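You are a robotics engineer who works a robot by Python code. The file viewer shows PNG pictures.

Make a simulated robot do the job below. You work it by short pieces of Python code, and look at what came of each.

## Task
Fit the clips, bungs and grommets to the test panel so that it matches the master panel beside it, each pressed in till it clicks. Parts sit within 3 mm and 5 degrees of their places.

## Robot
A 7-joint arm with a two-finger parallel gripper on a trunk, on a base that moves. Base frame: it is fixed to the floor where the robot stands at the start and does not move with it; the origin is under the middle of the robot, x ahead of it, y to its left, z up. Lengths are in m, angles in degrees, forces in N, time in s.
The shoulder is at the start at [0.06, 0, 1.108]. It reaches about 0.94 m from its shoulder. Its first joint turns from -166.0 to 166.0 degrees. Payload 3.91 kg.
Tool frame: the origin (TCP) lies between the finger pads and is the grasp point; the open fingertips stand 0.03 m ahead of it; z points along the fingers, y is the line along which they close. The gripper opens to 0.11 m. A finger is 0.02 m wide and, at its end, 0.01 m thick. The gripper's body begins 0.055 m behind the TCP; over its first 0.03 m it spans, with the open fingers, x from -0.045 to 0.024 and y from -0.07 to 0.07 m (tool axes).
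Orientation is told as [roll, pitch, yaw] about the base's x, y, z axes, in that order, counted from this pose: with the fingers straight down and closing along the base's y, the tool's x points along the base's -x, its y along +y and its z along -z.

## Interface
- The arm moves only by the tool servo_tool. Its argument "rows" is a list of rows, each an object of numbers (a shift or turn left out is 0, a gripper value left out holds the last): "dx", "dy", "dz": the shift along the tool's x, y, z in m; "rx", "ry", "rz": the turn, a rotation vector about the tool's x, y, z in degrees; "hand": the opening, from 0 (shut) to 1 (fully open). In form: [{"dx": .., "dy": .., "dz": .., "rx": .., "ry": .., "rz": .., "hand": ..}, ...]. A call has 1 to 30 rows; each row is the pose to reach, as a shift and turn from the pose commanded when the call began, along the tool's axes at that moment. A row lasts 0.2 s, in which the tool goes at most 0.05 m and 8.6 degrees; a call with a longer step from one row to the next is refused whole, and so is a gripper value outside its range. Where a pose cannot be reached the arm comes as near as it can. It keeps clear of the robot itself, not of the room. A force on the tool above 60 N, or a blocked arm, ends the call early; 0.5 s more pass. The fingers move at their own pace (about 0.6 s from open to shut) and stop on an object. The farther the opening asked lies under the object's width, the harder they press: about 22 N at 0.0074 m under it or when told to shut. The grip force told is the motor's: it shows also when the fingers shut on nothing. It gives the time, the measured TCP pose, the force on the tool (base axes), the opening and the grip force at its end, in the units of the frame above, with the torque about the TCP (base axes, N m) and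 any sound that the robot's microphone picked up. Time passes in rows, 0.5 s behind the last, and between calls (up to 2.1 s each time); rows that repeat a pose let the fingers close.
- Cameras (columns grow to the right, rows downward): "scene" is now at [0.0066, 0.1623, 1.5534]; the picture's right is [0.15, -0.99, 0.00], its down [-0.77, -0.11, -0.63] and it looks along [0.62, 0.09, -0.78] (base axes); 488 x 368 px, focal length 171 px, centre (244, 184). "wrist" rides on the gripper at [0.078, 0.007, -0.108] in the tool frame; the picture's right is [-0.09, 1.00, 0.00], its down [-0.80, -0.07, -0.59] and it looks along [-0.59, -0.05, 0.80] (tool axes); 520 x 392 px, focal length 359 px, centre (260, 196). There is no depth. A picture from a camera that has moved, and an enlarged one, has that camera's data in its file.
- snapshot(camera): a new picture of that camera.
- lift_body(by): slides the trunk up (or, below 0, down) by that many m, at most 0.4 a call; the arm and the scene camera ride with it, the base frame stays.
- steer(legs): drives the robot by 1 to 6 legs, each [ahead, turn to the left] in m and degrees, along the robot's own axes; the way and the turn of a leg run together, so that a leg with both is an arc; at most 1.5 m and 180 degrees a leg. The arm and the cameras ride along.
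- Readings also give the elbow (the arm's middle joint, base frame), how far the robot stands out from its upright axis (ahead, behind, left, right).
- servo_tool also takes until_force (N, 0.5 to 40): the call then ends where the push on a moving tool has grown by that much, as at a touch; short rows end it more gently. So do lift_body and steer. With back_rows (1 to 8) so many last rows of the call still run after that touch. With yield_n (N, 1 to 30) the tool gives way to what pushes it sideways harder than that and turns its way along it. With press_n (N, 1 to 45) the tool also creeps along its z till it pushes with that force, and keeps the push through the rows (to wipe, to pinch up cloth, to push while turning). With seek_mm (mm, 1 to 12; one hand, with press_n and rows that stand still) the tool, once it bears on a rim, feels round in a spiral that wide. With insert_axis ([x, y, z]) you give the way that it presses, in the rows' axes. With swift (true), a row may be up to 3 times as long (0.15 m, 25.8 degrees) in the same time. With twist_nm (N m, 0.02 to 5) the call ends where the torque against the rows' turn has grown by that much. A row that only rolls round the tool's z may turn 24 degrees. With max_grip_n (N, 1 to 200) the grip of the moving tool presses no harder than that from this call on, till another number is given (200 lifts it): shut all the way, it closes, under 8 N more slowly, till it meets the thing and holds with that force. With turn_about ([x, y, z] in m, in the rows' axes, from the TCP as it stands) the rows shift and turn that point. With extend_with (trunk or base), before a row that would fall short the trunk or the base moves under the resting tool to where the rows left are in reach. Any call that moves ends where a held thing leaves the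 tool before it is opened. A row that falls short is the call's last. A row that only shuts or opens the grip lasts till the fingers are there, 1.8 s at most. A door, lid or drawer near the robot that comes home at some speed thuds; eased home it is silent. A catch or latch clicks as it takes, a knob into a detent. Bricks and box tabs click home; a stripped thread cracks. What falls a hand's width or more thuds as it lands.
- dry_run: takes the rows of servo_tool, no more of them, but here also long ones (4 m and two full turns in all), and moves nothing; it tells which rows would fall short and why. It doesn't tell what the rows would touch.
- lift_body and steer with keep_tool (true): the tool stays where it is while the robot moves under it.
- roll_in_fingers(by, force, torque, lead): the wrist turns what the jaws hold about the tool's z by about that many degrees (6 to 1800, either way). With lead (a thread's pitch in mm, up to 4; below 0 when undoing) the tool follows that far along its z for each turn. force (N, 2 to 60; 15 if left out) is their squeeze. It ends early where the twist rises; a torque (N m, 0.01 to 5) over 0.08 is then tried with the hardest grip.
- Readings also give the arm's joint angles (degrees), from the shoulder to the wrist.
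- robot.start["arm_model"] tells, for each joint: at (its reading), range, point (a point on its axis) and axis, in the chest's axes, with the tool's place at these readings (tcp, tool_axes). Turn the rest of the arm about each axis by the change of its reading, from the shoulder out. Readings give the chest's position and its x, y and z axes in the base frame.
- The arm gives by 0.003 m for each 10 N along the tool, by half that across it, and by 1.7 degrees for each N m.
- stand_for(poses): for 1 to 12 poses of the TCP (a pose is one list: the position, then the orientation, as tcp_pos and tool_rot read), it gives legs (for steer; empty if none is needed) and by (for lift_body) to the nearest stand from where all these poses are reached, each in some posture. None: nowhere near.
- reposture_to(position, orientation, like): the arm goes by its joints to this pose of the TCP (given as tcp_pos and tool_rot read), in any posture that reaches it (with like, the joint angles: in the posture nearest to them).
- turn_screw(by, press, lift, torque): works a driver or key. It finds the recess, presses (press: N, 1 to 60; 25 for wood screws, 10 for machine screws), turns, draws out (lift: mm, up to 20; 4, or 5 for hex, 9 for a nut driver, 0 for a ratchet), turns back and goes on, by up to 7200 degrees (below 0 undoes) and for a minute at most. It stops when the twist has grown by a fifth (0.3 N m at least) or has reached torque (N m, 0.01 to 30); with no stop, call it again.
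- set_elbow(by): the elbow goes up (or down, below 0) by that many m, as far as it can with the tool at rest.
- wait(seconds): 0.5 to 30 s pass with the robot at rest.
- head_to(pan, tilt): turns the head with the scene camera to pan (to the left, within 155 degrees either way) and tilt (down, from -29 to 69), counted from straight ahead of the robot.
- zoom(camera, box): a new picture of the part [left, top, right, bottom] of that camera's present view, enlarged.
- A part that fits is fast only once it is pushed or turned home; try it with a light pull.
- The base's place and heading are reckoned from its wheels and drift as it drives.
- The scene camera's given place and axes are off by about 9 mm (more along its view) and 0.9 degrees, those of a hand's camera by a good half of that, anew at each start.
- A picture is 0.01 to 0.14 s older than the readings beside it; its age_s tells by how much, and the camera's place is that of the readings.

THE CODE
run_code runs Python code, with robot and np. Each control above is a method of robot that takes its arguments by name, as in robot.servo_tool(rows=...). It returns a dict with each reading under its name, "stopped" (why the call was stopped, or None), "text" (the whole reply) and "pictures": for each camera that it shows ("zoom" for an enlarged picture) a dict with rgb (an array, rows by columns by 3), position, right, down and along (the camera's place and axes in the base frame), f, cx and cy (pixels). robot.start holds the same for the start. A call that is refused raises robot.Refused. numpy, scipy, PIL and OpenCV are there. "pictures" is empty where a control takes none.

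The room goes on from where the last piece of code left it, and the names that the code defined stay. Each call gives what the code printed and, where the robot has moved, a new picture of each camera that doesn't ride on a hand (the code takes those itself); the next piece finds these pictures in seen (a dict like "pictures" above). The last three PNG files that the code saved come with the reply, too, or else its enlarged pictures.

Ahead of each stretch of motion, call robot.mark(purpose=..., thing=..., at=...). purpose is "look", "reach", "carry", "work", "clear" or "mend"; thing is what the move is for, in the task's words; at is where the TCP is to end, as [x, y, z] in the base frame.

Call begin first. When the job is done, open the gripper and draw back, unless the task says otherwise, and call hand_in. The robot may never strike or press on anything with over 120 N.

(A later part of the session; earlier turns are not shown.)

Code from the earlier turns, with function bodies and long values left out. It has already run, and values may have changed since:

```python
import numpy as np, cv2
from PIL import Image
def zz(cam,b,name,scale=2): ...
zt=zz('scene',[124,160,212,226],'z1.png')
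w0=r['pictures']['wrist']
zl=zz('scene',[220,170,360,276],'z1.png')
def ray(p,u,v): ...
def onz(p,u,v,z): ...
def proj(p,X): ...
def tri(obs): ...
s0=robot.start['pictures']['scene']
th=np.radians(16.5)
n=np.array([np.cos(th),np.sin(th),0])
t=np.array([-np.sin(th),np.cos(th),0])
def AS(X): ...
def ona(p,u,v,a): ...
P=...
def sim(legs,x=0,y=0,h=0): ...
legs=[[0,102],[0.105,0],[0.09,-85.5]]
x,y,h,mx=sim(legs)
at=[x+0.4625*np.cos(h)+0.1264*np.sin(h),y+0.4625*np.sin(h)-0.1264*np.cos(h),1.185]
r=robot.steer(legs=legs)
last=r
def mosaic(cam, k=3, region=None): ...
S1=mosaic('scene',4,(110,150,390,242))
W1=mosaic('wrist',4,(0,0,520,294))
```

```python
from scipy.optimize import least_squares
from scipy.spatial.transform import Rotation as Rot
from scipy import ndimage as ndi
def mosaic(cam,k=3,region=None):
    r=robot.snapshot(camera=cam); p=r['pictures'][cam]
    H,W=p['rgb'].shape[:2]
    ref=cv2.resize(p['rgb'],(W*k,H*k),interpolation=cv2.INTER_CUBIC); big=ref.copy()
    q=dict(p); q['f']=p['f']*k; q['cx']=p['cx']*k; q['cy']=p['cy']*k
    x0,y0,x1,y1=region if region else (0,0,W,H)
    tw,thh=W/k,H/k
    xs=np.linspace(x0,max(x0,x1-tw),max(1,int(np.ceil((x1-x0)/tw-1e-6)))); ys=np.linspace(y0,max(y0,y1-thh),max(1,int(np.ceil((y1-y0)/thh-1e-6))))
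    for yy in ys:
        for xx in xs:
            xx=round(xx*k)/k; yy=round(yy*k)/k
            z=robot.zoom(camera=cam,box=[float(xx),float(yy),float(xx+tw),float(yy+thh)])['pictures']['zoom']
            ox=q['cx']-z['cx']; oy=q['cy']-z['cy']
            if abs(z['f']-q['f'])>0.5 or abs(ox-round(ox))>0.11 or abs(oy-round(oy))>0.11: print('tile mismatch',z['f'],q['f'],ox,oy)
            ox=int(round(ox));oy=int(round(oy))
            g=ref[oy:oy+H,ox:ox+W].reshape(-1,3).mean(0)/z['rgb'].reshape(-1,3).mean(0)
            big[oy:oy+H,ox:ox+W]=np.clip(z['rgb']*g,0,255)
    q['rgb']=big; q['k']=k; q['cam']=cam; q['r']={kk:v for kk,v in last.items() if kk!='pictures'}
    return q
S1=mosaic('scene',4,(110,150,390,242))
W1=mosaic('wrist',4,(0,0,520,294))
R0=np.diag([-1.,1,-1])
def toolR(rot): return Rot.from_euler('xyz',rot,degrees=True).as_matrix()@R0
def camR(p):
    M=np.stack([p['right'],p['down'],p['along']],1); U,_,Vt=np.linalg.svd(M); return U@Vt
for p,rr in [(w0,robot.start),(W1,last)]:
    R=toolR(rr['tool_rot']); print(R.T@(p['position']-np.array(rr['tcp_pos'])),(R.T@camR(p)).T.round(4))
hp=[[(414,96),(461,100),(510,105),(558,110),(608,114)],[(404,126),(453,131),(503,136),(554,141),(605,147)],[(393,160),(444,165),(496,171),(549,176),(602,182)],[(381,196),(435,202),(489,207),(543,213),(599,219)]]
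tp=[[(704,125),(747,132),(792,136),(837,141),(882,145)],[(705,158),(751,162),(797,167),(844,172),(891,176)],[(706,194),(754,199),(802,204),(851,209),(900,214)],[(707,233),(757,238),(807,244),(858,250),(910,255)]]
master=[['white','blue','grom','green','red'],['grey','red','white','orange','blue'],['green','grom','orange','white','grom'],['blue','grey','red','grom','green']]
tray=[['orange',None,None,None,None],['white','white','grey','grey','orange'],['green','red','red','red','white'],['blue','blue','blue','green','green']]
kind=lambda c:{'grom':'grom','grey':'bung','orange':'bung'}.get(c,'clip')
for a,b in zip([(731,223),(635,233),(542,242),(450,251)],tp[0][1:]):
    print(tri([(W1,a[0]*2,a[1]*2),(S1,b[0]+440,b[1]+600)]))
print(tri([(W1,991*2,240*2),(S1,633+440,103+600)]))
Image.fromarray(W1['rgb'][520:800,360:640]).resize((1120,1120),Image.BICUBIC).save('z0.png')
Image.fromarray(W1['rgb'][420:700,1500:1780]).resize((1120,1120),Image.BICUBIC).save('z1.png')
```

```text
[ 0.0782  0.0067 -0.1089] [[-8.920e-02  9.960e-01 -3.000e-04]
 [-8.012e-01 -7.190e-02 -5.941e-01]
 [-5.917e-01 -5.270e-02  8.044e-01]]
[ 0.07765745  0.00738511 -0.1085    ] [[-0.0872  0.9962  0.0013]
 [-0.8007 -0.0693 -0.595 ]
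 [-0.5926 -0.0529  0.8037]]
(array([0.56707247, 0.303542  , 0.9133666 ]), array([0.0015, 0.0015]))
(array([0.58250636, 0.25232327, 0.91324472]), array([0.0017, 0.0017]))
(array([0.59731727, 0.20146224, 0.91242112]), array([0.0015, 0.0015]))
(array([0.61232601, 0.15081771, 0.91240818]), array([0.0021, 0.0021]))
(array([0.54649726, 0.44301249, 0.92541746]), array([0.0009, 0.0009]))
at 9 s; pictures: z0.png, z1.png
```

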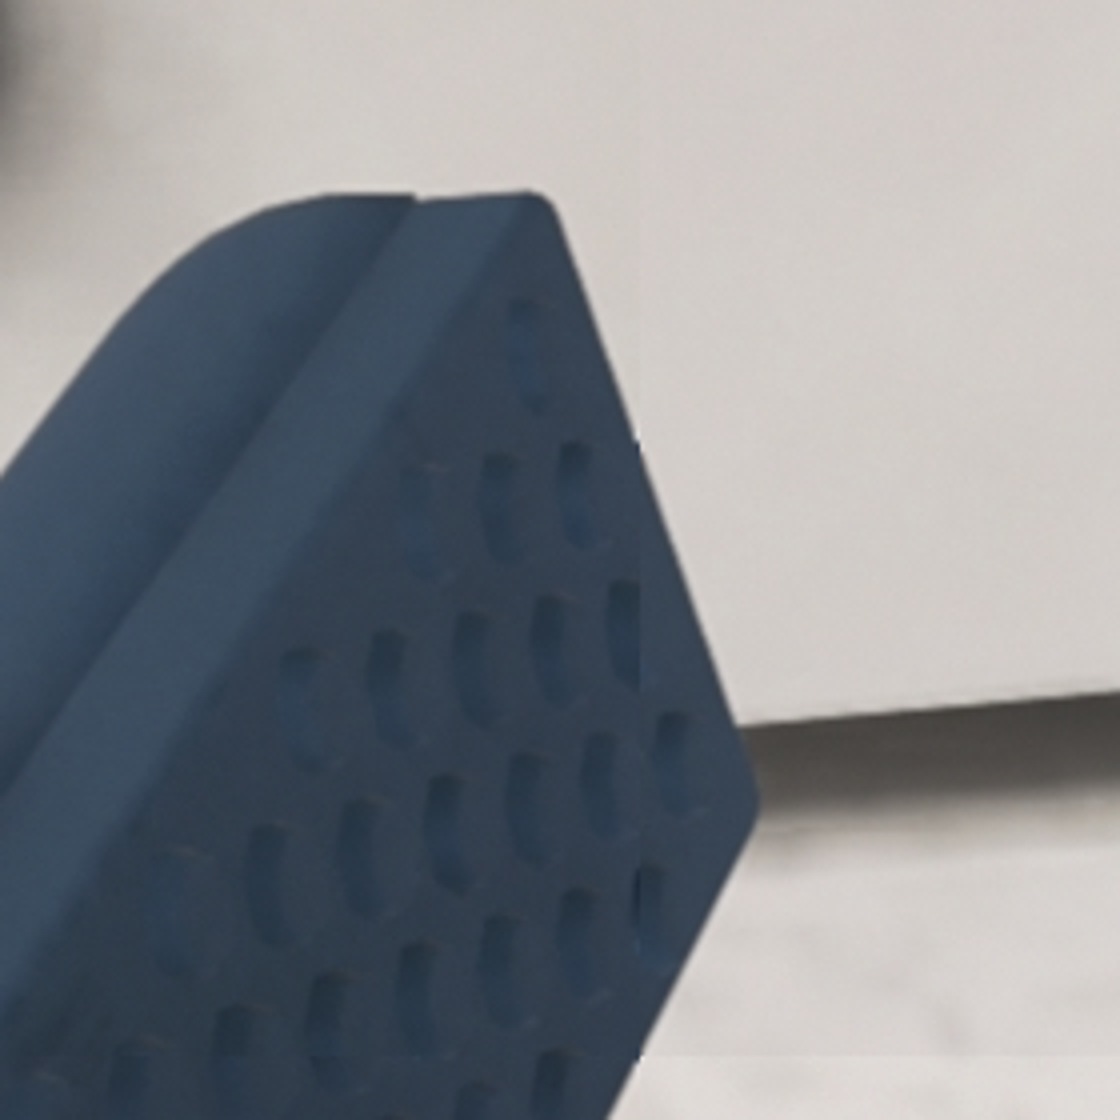

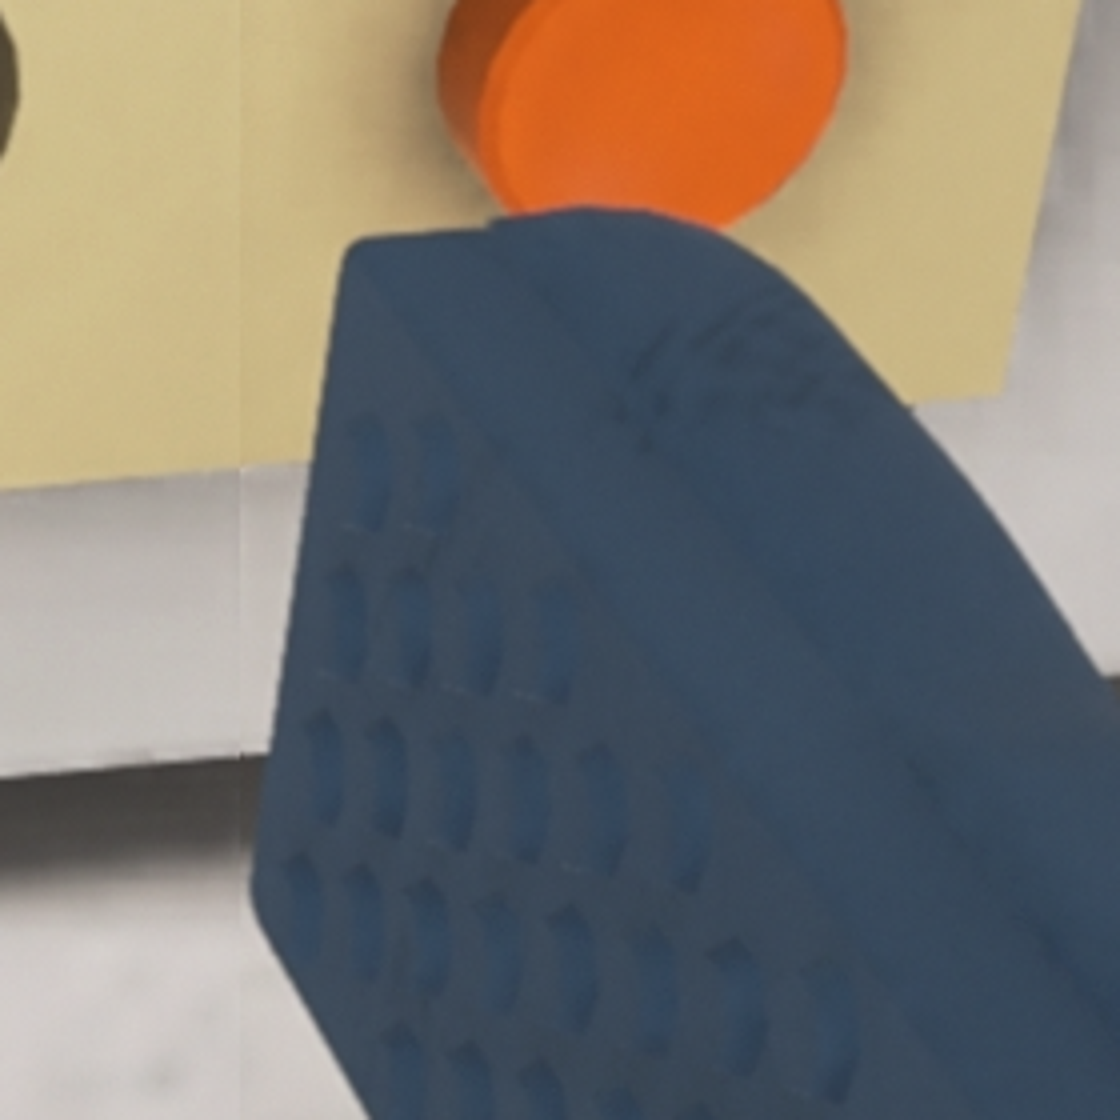

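```python
def rays(p,uv):
    uv=np.atleast_2d(uv)
    d=p['along'][None]+p['right'][None]*((uv[:,0]-p['cx'])/p['f'])[:,None]+p['down'][None]*((uv[:,1]-p['cy'])/p['f'])[:,None]
    return d/np.linalg.norm(d,axis=1)[:,None]
def sdist(o,D,c,cyl):
    # signed horizontal distance of rays to a union of upright cylinders (r,z0,z1) about c=(x,y,zbase)
    out=[]
    for r_,z0,z1 in cyl:
        A=o[:2]+D[:,:2]*((c[2]+z0-o[2])/D[:,2])[:,None]-c[:2]
        B=o[:2]+D[:,:2]*((c[2]+z1-o[2])/D[:,2])[:,None]-c[:2]
        E=B-A; s=np.clip(-(A*E).sum(1)/((E*E).sum(1)+1e-14),0,1)
        out.append(np.linalg.norm(A+E*s[:,None],axis=1)-r_)
    return np.min(out,0)
def edges(p,c,cyl,win=0.003,N=48,mask=None):
    c=np.asarray(c,float); zm_=np.mean([(a+b)/2 for _,a,b in cyl])
    C=c+[0,0,zm_]; dist=(C-p['position'])@p['along']
    if dist<0.03: return np.zeros((0,2))
    uv0=proj(p,C); sc=p['f']/dist
    H,W=p['rgb'].shape[:2]
    if not(0<uv0[0]<W and 0<uv0[1]<H): return np.zeros((0,2))
    rmax=(max(r_ for r_,_,_ in cyl)+0.012)*sc*1.6
    pts=[]
    x0=int(max(0,uv0[0]-rmax-10));x1=int(min(W,uv0[0]+rmax+10));y0=int(max(0,uv0[1]-rmax-10));y1=int(min(H,uv0[1]+rmax+10))
    im=cv2.GaussianBlur(p['rgb'][y0:y1,x0:x1].astype(np.float32),(0,0),0.7)
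    for a in np.arange(N)*2*np.pi/N:
        e=np.array([np.cos(a),np.sin(a)]); rs=np.linspace(0,rmax,120)
        sd=sdist(p['position'],rays(p,uv0+rs[:,None]*e),c,cyl)
        if not (sd>0).any(): continue
        i=np.argmax(sd>0); r0=rs[i]
        w=max(2.5,win*sc); rr=np.arange(max(0.5,r0-w),r0+w,0.25)
        P=uv0+rr[:,None]*e
        if P[:,0].min()<2 or P[:,1].min()<2 or P[:,0].max()>W-2 or P[:,1].max()>H-2: continue
        if mask is not None and mask[P[:,1].astype(int),P[:,0].astype(int)].any(): continue
        pr=np.stack([ndi.map_coordinates(im[...,ch],[P[:,1]-0.5-y0,P[:,0]-0.5-x0],order=1,mode='nearest') for ch in range(3)],1)
        g=np.linalg.norm(ndi.gaussian_filter1d(pr,2,axis=0,order=1,mode='nearest'),axis=1)*4
        pk=[j for j in range(2,len(g)-2) if g[j]>=g[j-1] and g[j]>g[j+1] and g[j]>max(9,0.4*g.max())]
        if not pk: continue
        j=pk[-1]; dj=0.5*(g[j-1]-g[j+1])/(g[j-1]-2*g[j]+g[j+1])
        pts.append(uv0+(rr[j]+0.25*dj)*e)
    return np.array(pts).reshape(-1,2)
def fitc(p,c,cyl,wins=(0.003,0.0012),mask=None,minn=26):
    c=np.array(c,float)
    for w in wins:
        E=edges(p,c,cyl,w,mask=mask)
        if len(E)<minn: return None
        D=rays(p,E)
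        s=least_squares(lambda x:np.r_[sdist(p['position'],D,np.r_[x[:2]/1000,c[2]],cyl)*1000-x[2],x[2]*0.5],np.r_[c[:2]*1000,0],loss='soft_l1',f_scale=0.15)
        c[:2]=s.x[:2]/1000
    return dict(c=c,E=E,dr=s.x[2],rms=np.median(np.abs(s.fun)),n=len(E),inl=int((np.abs(s.fun)<0.35).sum()))
DIM={'clip':[(0.010,0,0.0015),(0.008,0,0.011)],'bung':[(0.012,0,0.009)],'grom':[(0.016,0.008,0.016),(0.014,0.016,0.018)],
     'hclip':[(0.004,0,0)],'hbung':[(0.007,0,0)],'hgrom':[(0.011,0,0)],'htray':[(0.012,0,0)]}
ZL={'panel':0.925,'tray':0.913,'table':0.897}
OBJ={}
for i in range(4):
    for j in range(5):
        u,v=hp[i][j]; OBJ[f'H{i}{j}']=dict(xy=onz(S1,u+440.5,v+600.5,ZL['panel'])[:2],lv='panel',m='h'+kind(master[i][j]))
        u,v=tp[i][j]; c=tray[i][j]
        OBJ[f'T{i}{j}']=dict(xy=onz(S1,u+440.5,v+600.5,ZL['tray']+(0.005 if c else 0))[:2],lv='tray',m=kind(c) if c else 'htray',col=c)
for k_,(u,v) in zip('abd',[(972,248),(960,191),(1040,167)]):
    OBJ['G'+k_]=dict(xy=onz(S1,u+440.5,v+600.5,0.91)[:2],lv='table',m='grom',col='grom')
OBJ['Gc']=dict(xy=onz(W1,204,142,0.91)[:2],lv='table',m='grom',col='grom')
def C3(k): return np.r_[OBJ[k]['xy'],ZL[OBJ[k]['lv']]]
def draw(p,fits,name,crop=None,sc=1):
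    im=cv2.resize(p['rgb'],None,fx=sc,fy=sc,interpolation=cv2.INTER_CUBIC)
    for f in fits.values():
        for u,v in f['E']: cv2.circle(im,(int(u*sc),int(v*sc)),1,(255,0,255),-1)
    if crop: im=im[int(crop[1]*sc):int(crop[3]*sc),int(crop[0]*sc):int(crop[2]*sc)]
    Image.fromarray(im).save(name)
FS={}
for k,o in OBJ.items():
    f=fitc(S1,C3(k),DIM[o['m']])
    if f: FS[k]=f; print(k,o['m'],(AS(f['c']*1000)).round(1),round(f['dr'],2),round(f['rms'],2),f['n'],f['inl'])
draw(S1,FS,'z0.png',(760,660,1540,900),2)
```

```text
H00 hclip [630.3 539.3 925. ] -0.61 0.08 48 49
T00 bung [632.2 182.2 913. ] -0.11 0.11 48 47
H01 hclip [630.  479.5 925. ] -0.93 0.08 48 47
T01 htray [631.9 129.7 913. ] -0.23 0.09 48 49
H02 hgrom [629.2 419.1 925. ] -0.6 0.3 48 29
T02 htray [631.7  77.2 913. ] -0.2 0.09 48 49
H03 hclip [629.4 359.4 925. ] -1.0 0.07 48 48
T03 htray [631.5  24.8 913. ] -0.21 0.06 48 49
H04 hclip [629.4 299.3 925. ] -0.65 0.08 48 49
T04 htray [631.2 -27.8 913. ] -0.19 0.09 48 49
H10 hbung [580.3 539.6 925. ] -0.25 0.09 48 48
T10 clip [581.5 182.7 913. ] 0.02 0.17 48 29
H11 hclip [580.  479.8 925. ] -0.79 0.1 48 48
T11 clip [581.7 130.2 913. ] -0.17 0.23 48 32
H12 hclip [579.8 419.7 925. ] -0.75 0.14 48 48
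T12 bung [581.2  77.6 913. ] -0.07 0.08 48 48
H13 hbung [579.4 359.7 925. ] -0.25 0.07 48 49
T13 bung [581.   25.2 913. ] -0.1 0.11 48 48
H14 hclip [579.2 299.7 925. ] -0.73 0.11 48 48
T14 bung [580.7 -27.4 913. ] -0.09 0.07 48 48
H20 hclip [530.2 540.  925. ] -0.83 0.07 48 48
T20 clip [531.  182.9 913. ] -0.18 0.09 48 49
H21 hgrom [529.7 480.  925. ] -0.24 0.05 48 49
T21 clip [530.8 130.6 913. ] -0.17 0.1 48 48
H22 hbung [529.5 420.1 925. ] -0.22 0.07 48 48
T22 clip [530.5  78.2 913. ] -0.2 0.09 48 49
H23 hclip [529.3 360.  925. ] -0.81 0.05 48 48
T23 clip [530.3  25.6 913. ] -0.21 0.11 48 49
H24 hgrom [528.8 300.  925. ] -0.12 0.09 48 49
T24 clip [530.5 -27.1 913. ] -0.22 0.27 48 35
H30 hclip [480.2 540.3 925. ] -0.69 0.07 48 49
T30 clip [480.6 183.4 913. ] -0.22 0.07 48 48
H31 hbung [479.8 480.3 925. ] -0.16 0.08 48 49
T31 clip [480.3 131.  913. ] -0.19 0.11 48 47
H32 hclip [479.6 420.4 925. ] -0.73 0.06 48 48
T32 clip [480.   78.5 913. ] -0.22 0.09 48 47
H33 hgrom [479.1 360.4 925. ] -0.08 0.08 48 49
T33 clip [479.8  26.  913. ] -0.15 0.12 48 49
H34 hclip [478.9 300.4 925. ] -0.75 0.08 48 48
T34 clip [479.5 -26.4 913. ] -0.17 0.09 48 49
Ga grom [501.7 -99.  897. ] 0.25 0.17 48 37
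Gb grom [ 574.9 -104.4  897. ] 0.18 0.22 48 39
Gd grom [ 623.  -207.6  897. ] 0.37 0.27 48 27
at 9 s; pictures: z0.png
```

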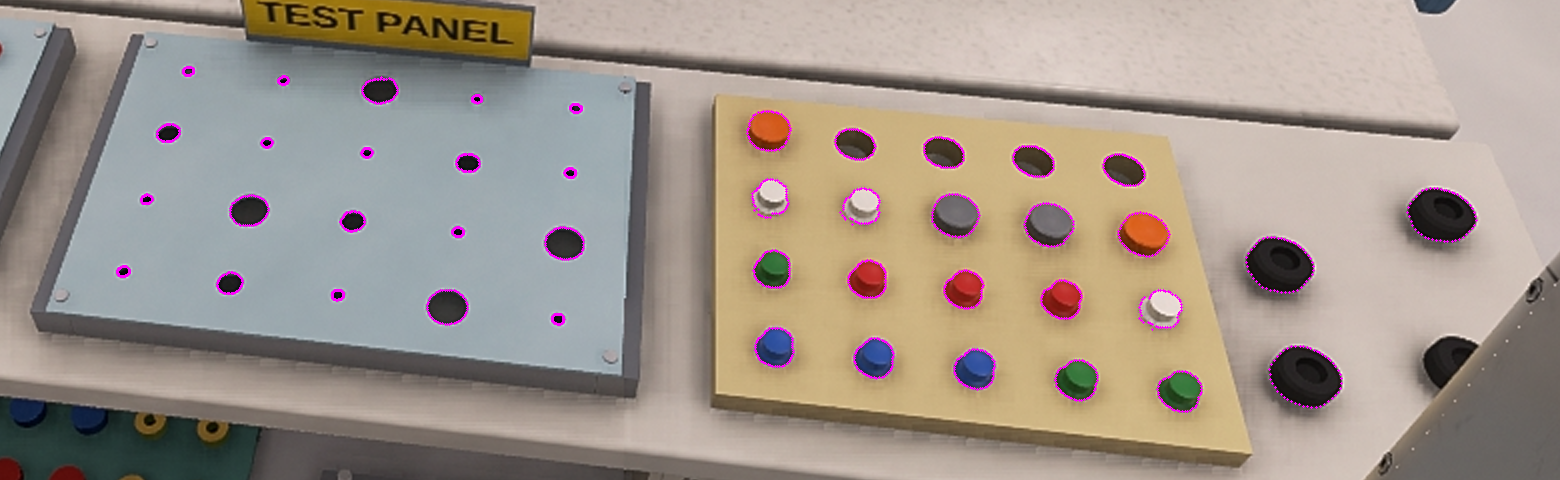

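```python
DIM['hclip']=[(0.0034,0,0)]
MT0=np.array([0.078,0.007,-0.1085])
MR0=Rot.from_matrix(np.array([(toolR(rr['tool_rot']).T@camR(p)) for p,rr in [(w0,robot.start),(W1,last)]])).mean().as_matrix()
FC=[((497.25,567.25),(1,-1),0.1101),((551.25,722),(-1,-1),0.1101),((1586,480),(1,1),0.1101),((1562,645.5),(-1,1),0.1101)]
CAL=dict(mt=MT0.copy(),mR=MR0.copy(),tip=0.03,hw=0.01)
def setcam(p,pos,R):
    q=dict(p); q['position']=pos; q['right'],q['down'],q['along']=R[:,0],R[:,1],R[:,2]; return q
def toolpose(p):
    Rt=camR(p)@MR0.T; return p['position']-Rt@MT0,Rt
def wcam(p,T=None):
    x,Rt=T if T else toolpose(p); return setcam(p,x+Rt@CAL['mt'],Rt@CAL['mR'])
def tcam(p): return setcam(p,CAL['mt'],CAL['mR'])
def fmask(p,width,held=None):
    q=tcam(p); m=np.zeros(p['rgb'].shape[:2],np.uint8)
    def box(xs,ys,zs):
        P=np.array([[x,y,z] for x in xs for y in ys for z in zs]); cv2.fillConvexPoly(m,cv2.convexHull(proj(q,P).astype(np.int32)),1)
    for s in(-1,1):
        box((-0.0115,0.0115),(s*(width/2-0.001),s*(width/2+0.0125)),(-0.05,CAL['tip']+0.001))
        box((-0.013,0.013),(s*(width/2-0.001),s*(width/2+0.02)),(-0.05,0.006))
    box((-0.045,0.025),(-0.09,0.09),(-0.07,-0.054))
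    if held: box((-held,held),(-held,held),(0.016,0.036)); box((-held*0.7,held*0.7),(-held*0.7,held*0.7),(0.016,0.046))
    return m
VIEWS=[]
def addview(p,q,keys,mask=None,wins=(0.003,0.0012)):
    F={}
    for k in keys:
        f=fitc(q,C3(k),DIM[OBJ[k]['m']],wins=wins,mask=mask)
        if f and f['inl']>=0.8*f['n'] and f['n']>=30 and abs(f['dr'])<0.6:
            zr=np.mean([(a+b)/2 for _,a,b in DIM[OBJ[k]['m']]])
            f['zr']=zr; f['uv']=proj(q,f['c']+[0,0,zr]); F[k]=f
    VIEWS.append(dict(p=p,F=F,q=q)); return F
def grid(g,i,j):
    c,s=np.cos(np.radians(g[2])),np.sin(np.radians(g[2])); a=(1.5-i)*g[3]; b=(2-j)*g[4]
    return np.array([g[0]+a*c-b*s,g[1]+a*s+b*c])/1000
GP=np.r_[np.mean([FS[k]['c'][:2] for k in FS if k[0]=='H'],0)*1000,16.2,50,60]
GT=np.r_[np.mean([FS[k]['c'][:2] for k in FS if k[0]=='T'],0)*1000,16.2,50,52]
EXTRA=[]
def BA(verbose=True):
    global GP,GT
    gk=['Ga','Gb','Gc','Gd']
    x0=np.r_[np.zeros(6),30,10,GP,GT,ZL['panel']*1000,ZL['tray']*1000,ZL['table']*1000,np.concatenate([OBJ[k]['xy'] for k in gk])*1000,np.zeros(6*len(VIEWS))]
    def unpack(x):
        mt=MT0+x[:3]/1000; mR=Rot.from_rotvec(np.radians(x[3:6])).as_matrix()@MR0
        zl=dict(panel=x[18]/1000,tray=x[19]/1000,table=x[20]/1000)
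        xy={}
        for k in OBJ:
            xy[k]=x[21+2*gk.index(k):23+2*gk.index(k)]/1000 if k[0]=='G' else grid(x[8:13] if k[0]=='H' else x[13:18],int(k[1]),int(k[2]))
        qs=[];Ts=[]
        for i,V in enumerate(VIEWS):
            d=x[29+6*i:35+6*i]; dR=Rot.from_rotvec(np.radians(d[3:])).as_matrix(); p=V['p']
            if p['cam']=='wrist':
                tx,Rt=toolpose(p); tx=tx+d[:3]/1000; Rt=dR@Rt; qs.append(setcam(p,tx+Rt@mt,Rt@mR)); Ts.append((tx,Rt))
            else: qs.append(setcam(p,p['position']+d[:3]/1000,dR@camR(p))); Ts.append(None)
        return mt,mR,zl,xy,qs,Ts
    def res(x,split=False):
        mt,mR,zl,xy,qs,Ts=unpack(x)
        R=[np.r_[x[:3]/4,x[3:6]/0.4,(x[6]-30)/0.5,(x[7]-10)/0.5,(x[11]-50)/0.1,(x[12]-60)/0.1,(x[16]-50)/0.1,(x[17]-52)/0.3,(x[19]-x[20]-16)/3]]
        qt=dict(position=mt,right=mR[:,0],down=mR[:,1],along=mR[:,2],f=1436.,cx=1040.,cy=784.)
        R.append(np.concatenate([(proj(qt,np.array([s[0]*x[7]/1000,s[1]*w/2,x[6]/1000]))-uv)/1.5 for uv,s,w in FC]))
        for i,(V,q) in enumerate(zip(VIEWS,qs)):
            d=x[29+6*i:35+6*i]; wr=V['p']['cam']=='wrist'
            ks=list(V['F']); X=np.array([np.r_[xy[k],zl[OBJ[k]['lv']]+V['F'][k]['zr']] for k in ks]); uv=np.array([V['F'][k]['uv'] for k in ks])
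            dist=(X-q['position'])@q['along']
            sg=np.array([0.12 if V['F'][k]['zr']==0 else 0.25 for k in ks])
            R.append(((proj(q,X)-uv)*(dist/q['f']*1000/sg)[:,None]).ravel())
            R.append(np.r_[d[:3]/(0.5 if wr else 10),d[3:]/(0.1 if wr else 0.9)])
        for lv,z,sg in EXTRA: R.append(np.array([(zl[lv]-z)/sg]))
        return R if split else np.concatenate(R)
    s=least_squares(res,x0,loss='soft_l1',f_scale=2.5); x=s.x
    sd=np.sqrt(np.diag(np.linalg.pinv(s.jac.T@s.jac)))
    mt,mR,zl,xy,qs,Ts=unpack(x)
    CAL.update(mt=mt,mR=mR,tip=x[6]/1000,hw=x[7]/1000); ZL.update(zl); GP=x[8:13].copy(); GT=x[13:18].copy()
    for k in OBJ: OBJ[k]['xy']=xy[k]
    for V,q,T in zip(VIEWS,qs,Ts): V['q']=q; V['T']=T
    if verbose:
        np.set_printoptions(suppress=True,linewidth=150)
        print('mount',x[:8].round(2),'sd',sd[:8].round(2)); print('panel',GP.round(2),sd[8:13].round(2)); print('tray',GT.round(2),sd[13:18].round(2)); print('z',x[18:21].round(2),sd[18:21].round(2))
        R=res(x,True); print('fingers',R[1].round(1))
        for i,V in enumerate(VIEWS): print(i,V['p']['cam'],len(V['F']),'rms',np.sqrt((R[2+2*i]**2).mean()).round(2),x[29+6*i:35+6*i].round(2))
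qt=dict(position=MT0,right=MR0[:,0],down=MR0[:,1],along=MR0[:,2],f=1436.,cx=1040.,cy=784.)
for uv,s,w in FC: print(uv,proj(qt,np.array([s[0]*0.01,s[1]*w/2,0.03])).round(1))
addview(S1,S1,list(OBJ))
# rough shift for the wrist view from the four empty tray holes
sh=np.mean([C3(f'T0{j+1}')-onz(W1,a[0]*2,a[1]*2,ZL['tray']) for j,a in enumerate([(731,223),(635,233),(542,242),(450,251)])],0); print(sh)
F=addview(W1,setcam(W1,W1['position']+sh,camR(W1)),list(OBJ),fmask(W1,0.11),wins=(0.005,0.003,0.0012)); print(list(F))
BA()
```

```text
(497.25, 567.25) [523.2 566.2]
(551.25, 722) [575.1 719.6]
(1586, 480) [1559.3  482.8]
(1562, 645.5) [1536.9  647.9]
[0.00188979 0.00208327 0.        ]
['T00', 'T01', 'T02', 'T03', 'T04', 'T10', 'T11', 'T12', 'T13', 'T14', 'T20', 'T21', 'T22', 'T23', 'T24', 'Gb', 'Gd', 'Gc']
mount [-4.3  -0.14  6.3   0.03  0.21  0.04 29.91  9.56] sd [0.52 0.54 0.6  0.15 0.22 0.12 0.5  0.09]
panel [414.81 555.3   16.18  49.98  60.02] [1.79 0.93 0.15 0.07 0.08]
tray [509.32 228.71  16.18  50.01  51.98] [0.98 0.8  0.15 0.09 0.11]
z [921.92 914.11 898.54] [1.37 1.18 1.52]
fingers [ 0.1  0.2 -0.  -0.2  0.  -0.3 -0.1  0.4]
0 scene 37 rms 0.34 [ 5.23 -6.63 -1.91  0.11  0.23  0.09]
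1 wrist 18 rms 0.16 [-0.01  0.02  0.   -0.01  0.01 -0.01]
at 9 s; pictures: none, as the robot has not moved
```

```python
YAW=16.2; RT=toolR([0,0,YAW])
th=np.radians(YAW); n=np.array([np.cos(th),np.sin(th),0]); t=np.array([-np.sin(th),np.cos(th),0]); up=np.array([0,0,1.])
tx,Rt=toolpose(W1)
CMD=dict(x=(tx+np.array(last['tcp_pos']))/2,R=Rot.from_matrix([Rt,toolR(last['tool_rot'])]).mean().as_matrix(),hand=1.0)
LOG=[]
def brief(r): 
    extra={k:v for k,v in r.items() if k not in('stopped','text','t','tcp_pos','tool_rot','ft_force','moment','width','grip_force','joint angles','elbow','trunk travel left (down, up)','robot x, y, heading','stands out','chest position','chest axes','head pan, tilt','pictures')}
    return f"t={r['t']} tcp={r['tcp_pos']} rot={r['tool_rot']} F={r['ft_force']} M={r['moment']} w={r['width']} g={r['grip_force']} stop={r['stopped']} {extra}"
def mkrows(P,Rs,hands):
    rows=[]
    for x,R,h in zip(P,Rs,hands):
        d=CMD['R'].T@(x-CMD['x']); rv=np.degrees(Rot.from_matrix(CMD['R'].T@R).as_rotvec())
        row=dict(dx=d[0],dy=d[1],dz=d[2],rx=rv[0],ry=rv[1],rz=rv[2])
        if h is not None: row['hand']=h
        rows.append({k:round(float(v),5) for k,v in row.items()})
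    return rows
def send(P,Rs=None,hands=None,quiet=False,**kw):
    global last
    if Rs is None: Rs=[CMD['R']]*len(P)
    if hands is None: hands=[None]*len(P)
    r=robot.servo_tool(rows=mkrows(P,Rs,hands),**kw); last=r
    hs=[h for h in hands if h is not None]
    if hs: CMD['hand']=hs[-1]
    if r['stopped'] or 'press_n' in kw: CMD['x']=np.array(r['tcp_pos'])
    else: CMD['x']=np.array(P[-1],float); CMD['R']=Rs[-1]
    LOG.append((CMD['x'].copy(),{k:v for k,v in r.items() if k!='pictures'}))
    if not quiet: print(brief(r),'err mm',((np.array(r['tcp_pos'])-P[-1])*1000).round(1))
    return r
def curve(ctrl,v=0.2,acc=0.5,vend=0.0):
    ctrl=np.array(ctrl,float); from scipy.interpolate import BSpline
    k=min(3,len(ctrl)-1); kn=np.r_[[0]*k,np.linspace(0,1,len(ctrl)-k+1),[1]*k]
    Q=BSpline(kn,ctrl,k)(np.linspace(0,1,400)); L=np.r_[0,np.cumsum(np.linalg.norm(np.diff(Q,axis=0),axis=1))]
    D=max(L[-1],1e-6); v=min(v,np.sqrt(D*acc)); T=D/v+v/acc; N=max(1,int(np.ceil(T/0.2-0.05))); ts=np.arange(1,N+1)/N*T; ta=v/acc
    s=np.where(ts<ta,0.5*acc*ts**2,np.where(ts>T-ta,D-0.5*acc*(T-ts)**2,v*(ts-ta/2)))
    return np.stack([np.interp(s,L,Q[:,i]) for i in range(3)],1)
def slerp(Ra,Rb,N):
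    rv=Rot.from_matrix(Ra.T@Rb).as_rotvec(); u=np.arange(1,N+1)/N; u=u*u*(3-2*u)
    return [Ra@Rot.from_rotvec(rv*a).as_matrix() for a in u]
goal=C3('T30')+up*0.033
robot.mark(purpose='reach',thing='blue clip',at=goal.round(4).tolist())
mid=C3('T30')+up*0.17
P=curve([CMD['x'],mid+up*0.07,mid]); N=len(P)
r=send(P,slerp(CMD['R'],RT,N),list(np.linspace(1,0.036/0.11,N+1)[1:]))
print(r['text']); print(r['pictures'].keys())
W2=mosaic('wrist',4,(0,0,520,294))
Image.fromarray(W2['rgb']).resize((1040,784),Image.LANCZOS).save('z0.png')
print(toolpose(W2)[0])
```

```text
t=11.5 tcp=[0.408, 0.3095, 1.0857] rot=[0.0, 0.0, 16.2] F=[-0.2, -0.5, -0.5] M=[0.0, -0.03, -0.01] w=0.0359 g=0.1 stop=None {"joints allow a turn about the tool's z of": [160.0, -180.0]} err mm [-0.3  1.9  1.6]
t: 11.5
tcp_pos: [0.408, 0.3095, 1.0857]
tool_rot: [0.0, 0.0, 16.2]
ft_force: [-0.2, -0.5, -0.5]
moment: [0.0, -0.03, -0.01]
width: 0.0359
grip_force: 0.1
joint angles: [13.9, 2.7, 19.7, 127.3, -1.2, 50.2, 5.5]
elbow: [0.1364, 0.2009, 1.4893]
joints allow a turn about the tool's z of: [160.0, -180.0]
trunk travel left (down, up): [-0.553, 0.057]
robot x, y, heading: [0.0273, 0.1695, 15.0]
stands out: [0.456, 0.25, 0.258, 0.258]
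chest position: [0.0246, 0.1728, 1.1078]
chest axes: [[0.9655, 0.2604, -0.0001], [-0.2604, 0.9655, -0.0001], [0.0001, 0.0002, 1.0]]
head pan, tilt: [8.4, 51.2]
dict_keys([])
[0.40802492 0.30912503 1.08513318]
at 11 s; pictures: scene, z0.png
```

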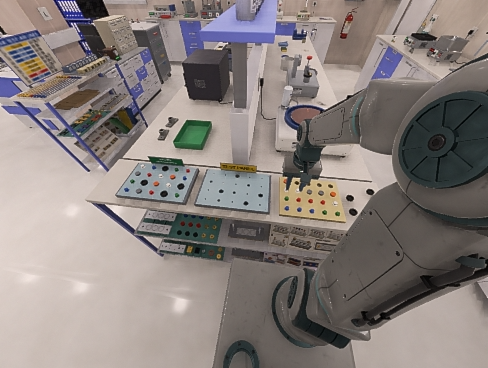

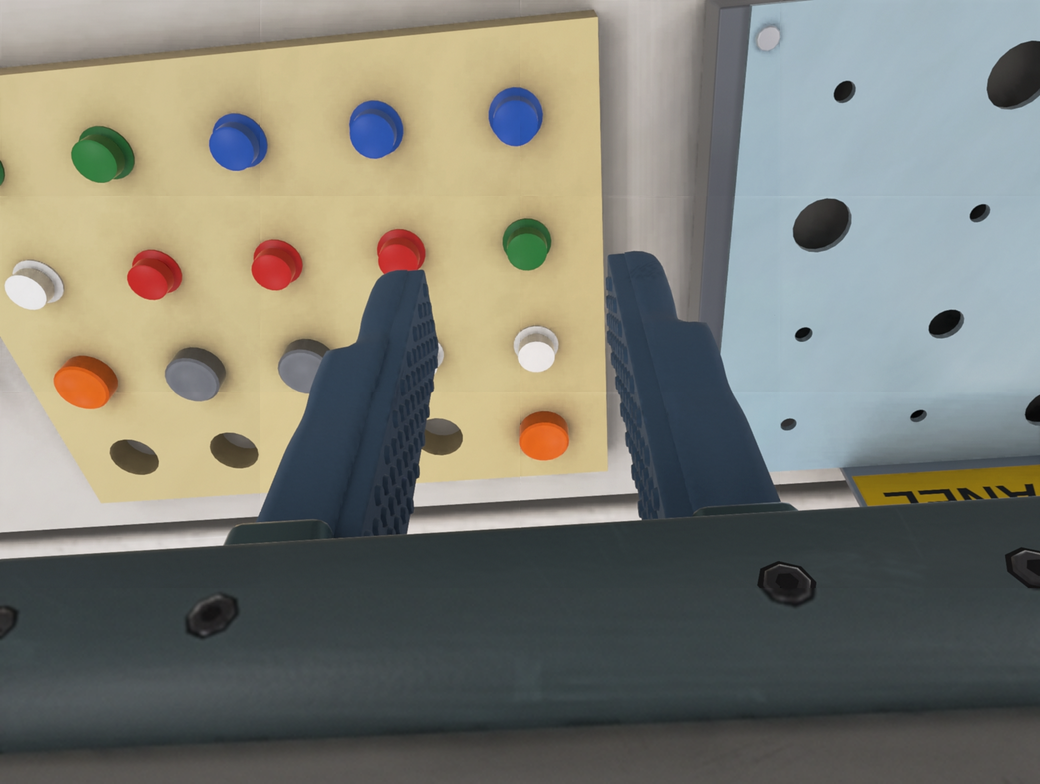

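```python
Image.fromarray(np.hstack([W2['rgb'][480:740,780:920],W2['rgb'][480:740,1160:1300]])).resize((1120,1040),Image.BICUBIC).save('z0.png')
F=addview(W2,wcam(W2),list(OBJ),fmask(W2,0.036),wins=(0.005,0.003,0.0012))
for k,f in F.items(): print(k,((f['c']-C3(k))*1000).round(2),round(f['dr'],2),round(f['rms'],2),f['n'],f['inl'])
# part sizes
for m,mk,x0 in [('clip',lambda x:[(x[0],0,x[1]),(x[2],0,x[3])],[10,1.5,8,11]),('bung',lambda x:[(x[0],0,x[1])],[12,9]),('grom',lambda x:[(x[0],x[1],x[2])],[16,7,17])]:
    ob=[(V['q'],f,k) for V in VIEWS for k,f in V['F'].items() if OBJ[k]['m']==m and OBJ[k]['col']!='white' and (V['p']['cam']=='wrist' or m=='grom')]
    nd=len(x0)
    def rs(x): return np.concatenate([sdist(q['position'],rays(q,f['E']),f['c']+np.r_[x[nd+2*i:nd+2*i+2]/1000,0],mk(x[:nd]/1000))*1000 for i,(q,f,k) in enumerate(ob)]+[x[nd:]*0.3])
    s=least_squares(rs,np.r_[x0,np.zeros(2*len(ob))],loss='soft_l1',f_scale=0.15); print(m,s.x[:nd].round(2),np.median(np.abs(s.fun)).round(3))
```

```text
T00 [ 0.43 -0.4   0.  ] -0.15 0.04 48 48
H03 [ 0.77 -0.15  0.  ] 0.23 0.02 48 49
T04 [ 0.02 -0.34  0.  ] -0.15 0.04 48 49
T10 [ 0.56 -0.28  0.  ] -0.27 0.14 48 49
H13 [ 0.6  -0.22  0.  ] 0.14 0.02 48 49
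T13 [ 0.07 -0.24  0.  ] -0.14 0.04 48 48
H14 [ 0.51 -0.27  0.  ] 0.25 0.01 48 49
T14 [-0.04 -0.22  0.  ] -0.16 0.04 48 49
T20 [ 0.24 -0.3   0.  ] -0.18 0.03 48 49
T22 [ 0.02 -0.11  0.  ] -0.22 0.05 48 49
H23 [ 0.51 -0.27  0.  ] 0.26 0.02 48 49
T23 [-0.11 -0.    0.  ] -0.25 0.07 48 49
H24 [ 0.39 -0.3   0.  ] 0.13 0.03 48 49
T24 [-0.12 -0.02  0.  ] -0.27 0.17 47 40
T30 [ 0.34 -0.19  0.  ] -0.16 0.03 48 49
T31 [ 0.21 -0.09  0.  ] -0.19 0.03 48 49
T32 [0.08 0.04 0.  ] -0.2 0.03 48 49
H33 [ 0.44 -0.33  0.  ] 0.14 0.04 32 33
T33 [-0.03  0.18  0.  ] -0.21 0.06 48 49
H34 [ 0.35 -0.29  0.  ] 0.27 0.01 48 49
clip [ 9.89  1.1   7.93 10.41] 0.022
bung [11.92  8.9 ] 0.047
grom [15.94  5.69 14.78] 0.051
at 11 s; pictures: z0.png
```

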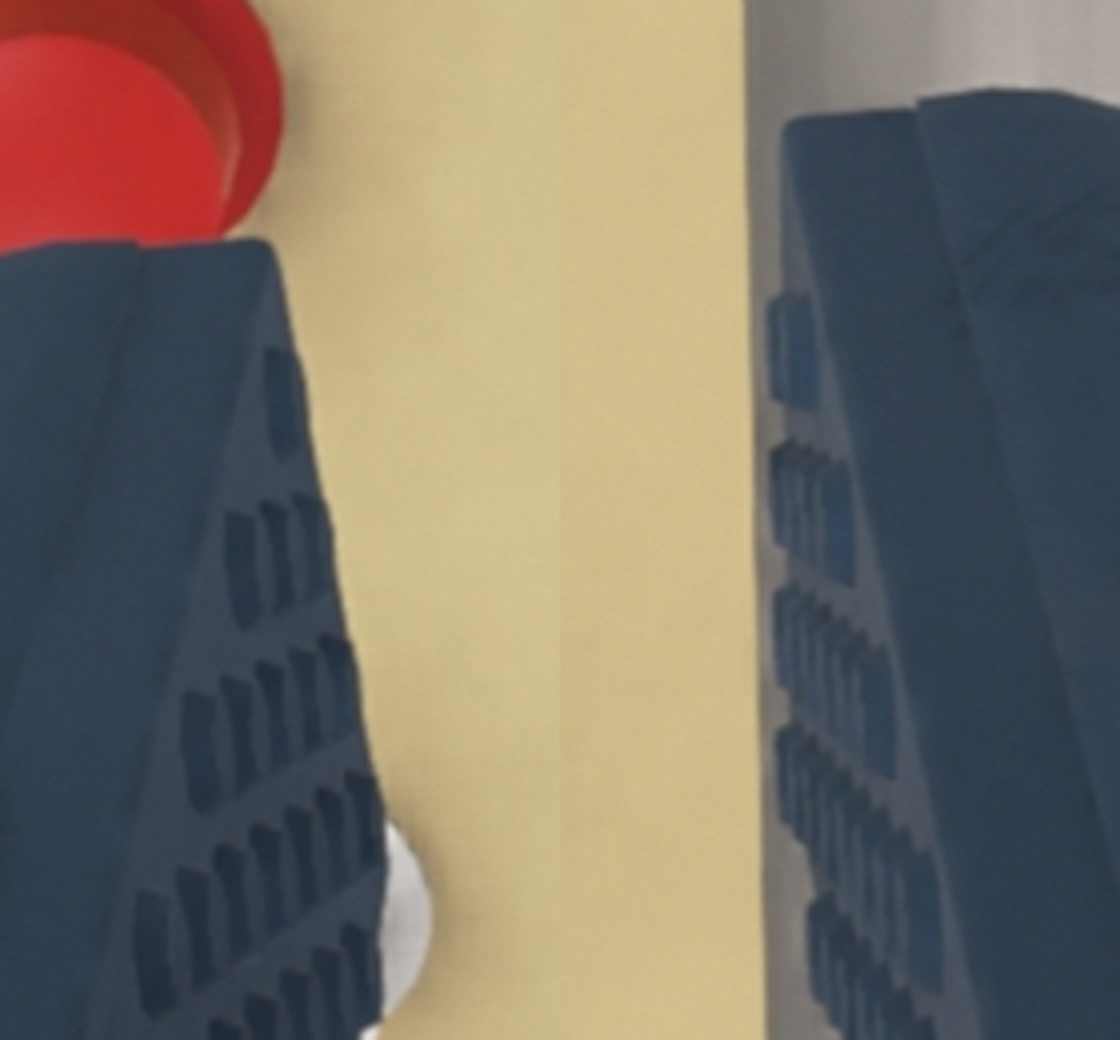

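```python
FC=[(uv,s,0.1101+0.0017) for uv,s,w in FC[:4]]+[((848.5,539.25),(1,-1),0.036+0.0017),((1215.5,509.5),(1,1),0.036+0.0017)]
DIM.update(clip=[(0.0099,0,0.0012),(0.00793,0,0.0104)],bung=[(0.01192,0,0.0089)],grom=[(0.01594,0.0057,0.0148)],hclip=[(0.00365,0,0)],hbung=[(0.00715,0,0)],hgrom=[(0.01115,0,0)],htray=[(0.01185,0,0)])
def refit():
    old=list(VIEWS); VIEWS.clear()
    for V in old:
        addview(V['p'],V['q'],list(V['F']),fmask(V['p'],V['p']['r']['width']) if V['p']['cam']=='wrist' else None,wins=(0.0015,0.001))
refit(); BA()
hov=C3('T30')+up*(0.03+0.026)
r=send(curve([CMD['x'],hov+(CMD['x']-VIEWS[-1]['T'][0])]))
W3=mosaic('wrist',4,(0,0,520,294))
Image.fromarray(W3['rgb']).resize((1040,784),Image.LANCZOS).save('z0.png')
F=addview(W3,wcam(W3),list(OBJ),fmask(W3,0.036))
for k,f in F.items(): print(k,((f['c']-C3(k))*1000).round(2),round(f['dr'],2),round(f['rms'],2),f['n'],f['inl'])
BA(); print(hov,toolpose(W3)[0],VIEWS[-1]['T'][0],C3('T30'))
```

```text
code10:70: RuntimeWarning: invalid value encountered in sqrt
  sd=np.sqrt(np.diag(np.linalg.pinv(s.jac.T@s.jac)))
mount [-3.35  0.12  4.21  0.08  0.29  0.06 29.94  9.69] sd [0.28 0.29 0.55 0.08 0.11 0.09 0.5  0.08]
panel [413.93 554.72  16.13  50.01  59.99] [0.72 0.55 0.11 0.06 0.07]
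tray [508.25 228.12  16.13  49.99  51.99] [0.5  0.45 0.11 0.07 0.07]
z [923.76 915.95 901.58] [0.78 0.81 1.2 ]
fingers [ 0.2  0.2  0.  -0.3  0.1 -0.3 -0.   0.4 -0.1 -0.  -0.2  0. ]
0 scene 36 rms 0.35 [ 3.38 -6.71 -0.93  0.11  0.15  0.02]
1 wrist 17 rms 0.21 [ 0.06 -0.1  -0.09 -0.01 -0.02 -0.04]
2 wrist 20 rms 0.23 [-0.07  0.11  0.09 -0.01  0.03  0.03]
t=12.8 tcp=[0.4074, 0.3045, 0.971] rot=[0.0, 0.1, 16.1] F=[0.7, 0.7, 0.6] M=[0.0, 0.0, 0.02] w=0.0359 g=0.1 stop=None {"joints allow a turn about the tool's z of": [230.0, -240.0]} err mm [-0.3 -1.1  0.2]
T20 [-0.63 -0.91  0.  ] 0.02 0.02 48 48
T22 [-0.84 -0.82  0.  ] -0.01 0.03 48 49
H24 [-0.41 -0.86  0.  ] -0.02 0.03 48 49
T30 [-0.58 -0.8   0.  ] 0.01 0.03 48 49
T31 [-0.69 -0.77  0.  ] 0.01 0.02 36 37
T32 [-0.78 -0.73  0.  ] 0.01 0.02 48 49
mount [-3.41  0.14  4.18  0.1   0.32  0.06 29.94  9.69] sd [0.27 0.28 0.55 0.08 0.1  0.09 0.5  0.08]
panel [413.73 554.42  16.12  50.01  60.  ] [0.61 0.47 0.11 0.06 0.07]
tray [508.02 227.79  16.12  49.99  51.99] [0.43 0.38 0.1  0.06 0.07]
z [923.67 915.83 901.39] [0.71 0.72 1.13]
fingers [ 0.2  0.1 -0.  -0.4  0.1 -0.2  0.   0.5 -0.1 -0.1 -0.2  0. ]
0 scene 36 rms 0.34 [ 3.23 -6.91 -0.92  0.11  0.16  0.01]
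1 wrist 17 rms 0.22 [-0.03 -0.27 -0.1  -0.03 -0.   -0.05]
2 wrist 20 rms 0.23 [-0.26 -0.17  0.05 -0.    0.03  0.02]
3 wrist 6 rms 0.11 [ 0.28  0.47  0.05 -0.   -0.02  0.05]
[0.40733647 0.30717771 0.97194606] [0.40669814 0.30443757 0.9698902 ] [0.40697594 0.30491059 0.96994288] [0.40711483 0.30686015 0.91583318]
at 13 s; pictures: scene, z0.png
```

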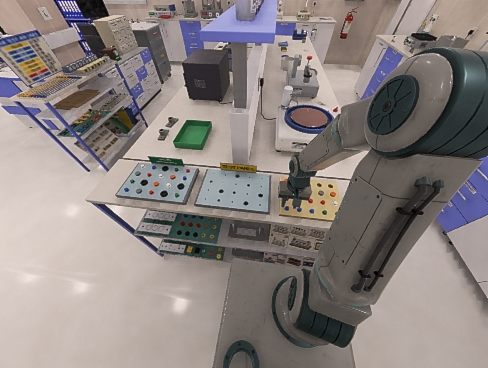

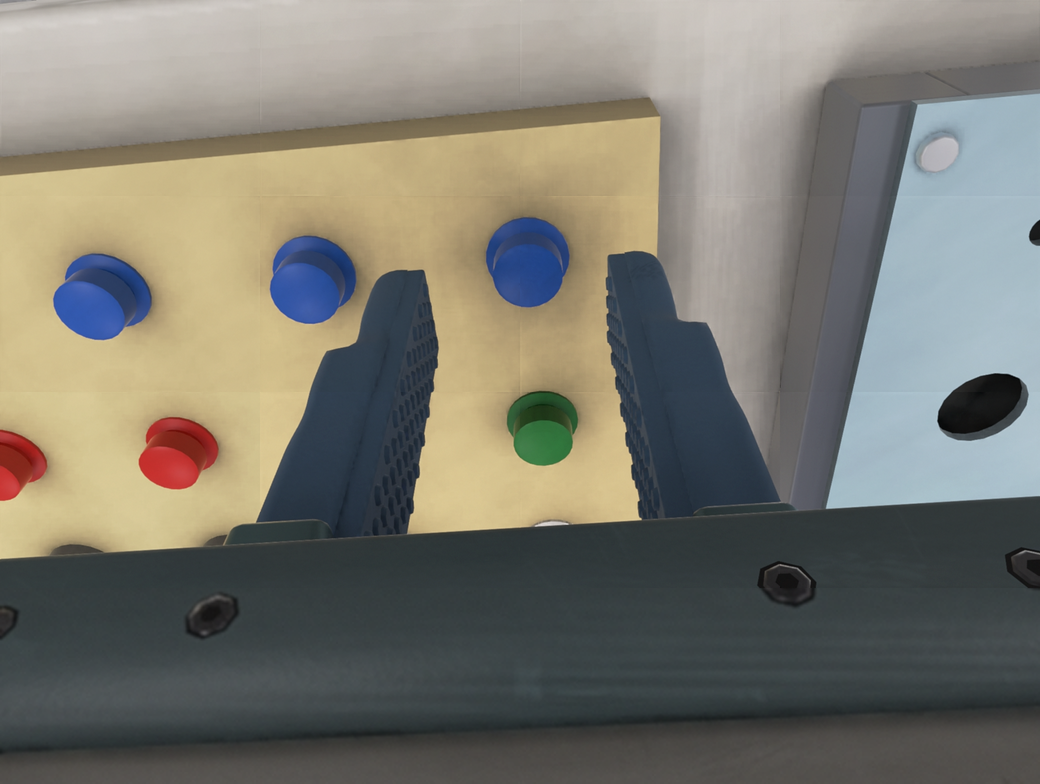

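```python
def localize(p,keys,held=None,verbose=True):
    # true tool position from the mapped features seen in a wrist picture
    tx,Rt=toolpose(p); Rt=Rot.from_matrix([Rt,toolR(p['r']['tool_rot'])]).mean().as_matrix(); tx=(tx+np.array(p['r']['tcp_pos']))/2
    q=wcam(p,(tx,Rt)); m=fmask(p,p['r']['width'],held); F={}
    for k in keys:
        f=fitc(q,C3(k),DIM[OBJ[k]['m']],wins=(0.003,0.001),mask=m)
        if f and f['inl']>=0.85*f['n'] and f['n']>=30 and abs(f['dr'])<0.4: F[k]=f
    def T_(x): return tx+x[:3]/1000,Rot.from_rotvec(np.radians(x[3:])).as_matrix()@Rt
    def rs(x):
        q=wcam(p,T_(x))
        return np.concatenate([sdist(q['position'],rays(q,f['E']),C3(k),DIM[OBJ[k]['m']])*1000/0.35 for k,f in F.items()]+[x[:3]/0.6,x[3:]/0.1])
    s=least_squares(rs,np.zeros(6),loss='soft_l1',f_scale=1.5)
    T=T_(s.x)
    if verbose: print('  loc',list(F),'d',s.x.round(2),'cmd-true',((CMD['x']-T[0])*1000).round(1),'res',round(float(np.median(np.abs(s.fun)))*0.35,3))
    return T,F
def tip(T): return T[0]+T[1][:,2]*CAL['tip']
T,F=localize(W3,list(OBJ))
d=C3('T30')+up*0.0025-tip(T); print(d)
r=send(curve([CMD['x'],CMD['x']+d*[1,1,0.5],CMD['x']+d],acc=0.25))
W4=mosaic('wrist',4,(0,0,520,294))
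Image.fromarray(W4['rgb'][300:1000,540:1540]).save('z0.png')
T,F=localize(W4,list(OBJ)); print(AS((tip(T)-C3('T30'))*1000))
```

```text
loc ['T20', 'T22', 'H24', 'T30', 'T31', 'T32'] d [-0.07  0.45 -0.53  0.01 -0.01  0.05] cmd-true [0.7 0.7 0.9] res 0.037
[ 0.00019436  0.0019498  -0.02164598]
t=13.8 tcp=[0.4072, 0.3066, 0.9498] rot=[0.0, 0.1, 16.2] F=[-0.2, 0.3, 0.5] M=[0.01, 0.01, -0.02] w=0.0359 g=0.1 stop=None {"joints allow a turn about the tool's z of": [230.0, -240.0]} err mm [-0.7 -0.9  0.6]
  loc ['T20', 'T22', 'T30', 'T31', 'T32'] d [-0.06  0.24 -1.02  0.03  0.    0.02] cmd-true [0.3 0.8 0.6] res 0.036
[ 0.408 -0.276  2.82 ]
at 14 s; pictures: scene, z0.png
```

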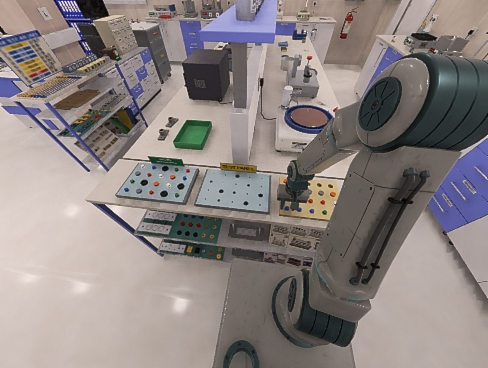

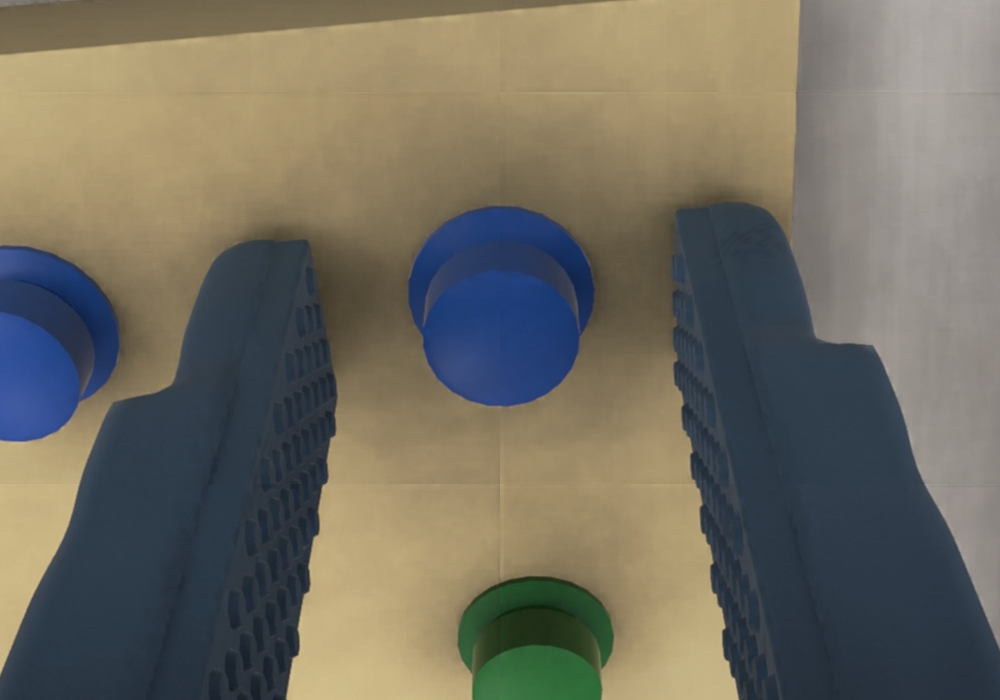

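```python
addview(W4,wcam(W4,T),list(OBJ),fmask(W4,0.036))
r=send([CMD['x']],hands=[0.0])
def wz(name=None,box=(195,95,325,193)):
    z=robot.zoom(camera='wrist',box=list(box))['pictures']['zoom']; z['r']=last; z['cam']='wrist'
    if name: Image.fromarray(z['rgb']).resize((1040,784),Image.BICUBIC).save(name)
    return z
g1=wz('z0.png')
assert 0.012<r['width']<0.018
GONE={'T30'}
H=C3('H14')
robot.mark(purpose='carry',thing='blue clip',at=(H+up*0.032).round(4).tolist())
hov=H+up*(0.03+0.032); x=CMD['x']
r=send(curve([x,x+up*0.03,x+up*0.06,hov+up*0.03,hov]))
W5=mosaic('wrist',4,(0,0,520,294))
Image.fromarray(W5['rgb']).resize((1040,784),Image.LANCZOS).save('z1.png')
T,F=localize(W5,[k for k in OBJ if k not in GONE],held=0.011); print(AS((tip(T)-H)*1000))
def sz(X,name,w=40):
    p=robot.snapshot(camera='scene')['pictures']['scene']; u,v=proj(p,X)
    return zz('scene',[float(u-w/2),float(v-w*0.377),float(u+w/2),float(v+w*0.377)],name)
sc=sz(tip(T),'z2.png')
```

```text
t=14.4 tcp=[0.407, 0.3066, 0.9496] rot=[0.0, 0.1, 16.2] F=[-0.5, -0.1, -0.1] M=[0.02, 0.0, -0.04] w=0.0148 g=22.0 stop=None {'mean force': [-0.16, 0.24, 0.21], "joints allow a turn about the tool's z of": [230.0, -240.0]} err mm [-0.9 -0.9  0.4]
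t=16.3 tcp=[0.4718, 0.4432, 0.9833] rot=[0.0, 0.1, 16.1] F=[0.7, 0.1, 0.9] M=[-0.05, -0.02, 0.01] w=0.0148 g=21.8 stop=None {"joints allow a turn about the tool's z of": [210.0, -240.0]} err mm [ 0.7 -2.9 -2.4]
  loc ['T00', 'H02', 'H03', 'H04', 'T10', 'H12', 'H13'] d [-0.74  0.36 -0.02  0.03 -0.07 -0.03] cmd-true [-0.1  1.8  2.4] res 0.054
[-0.366 -1.744 29.638]
at 16 s; pictures: scene, z0.png, z1.png, z2.png
```

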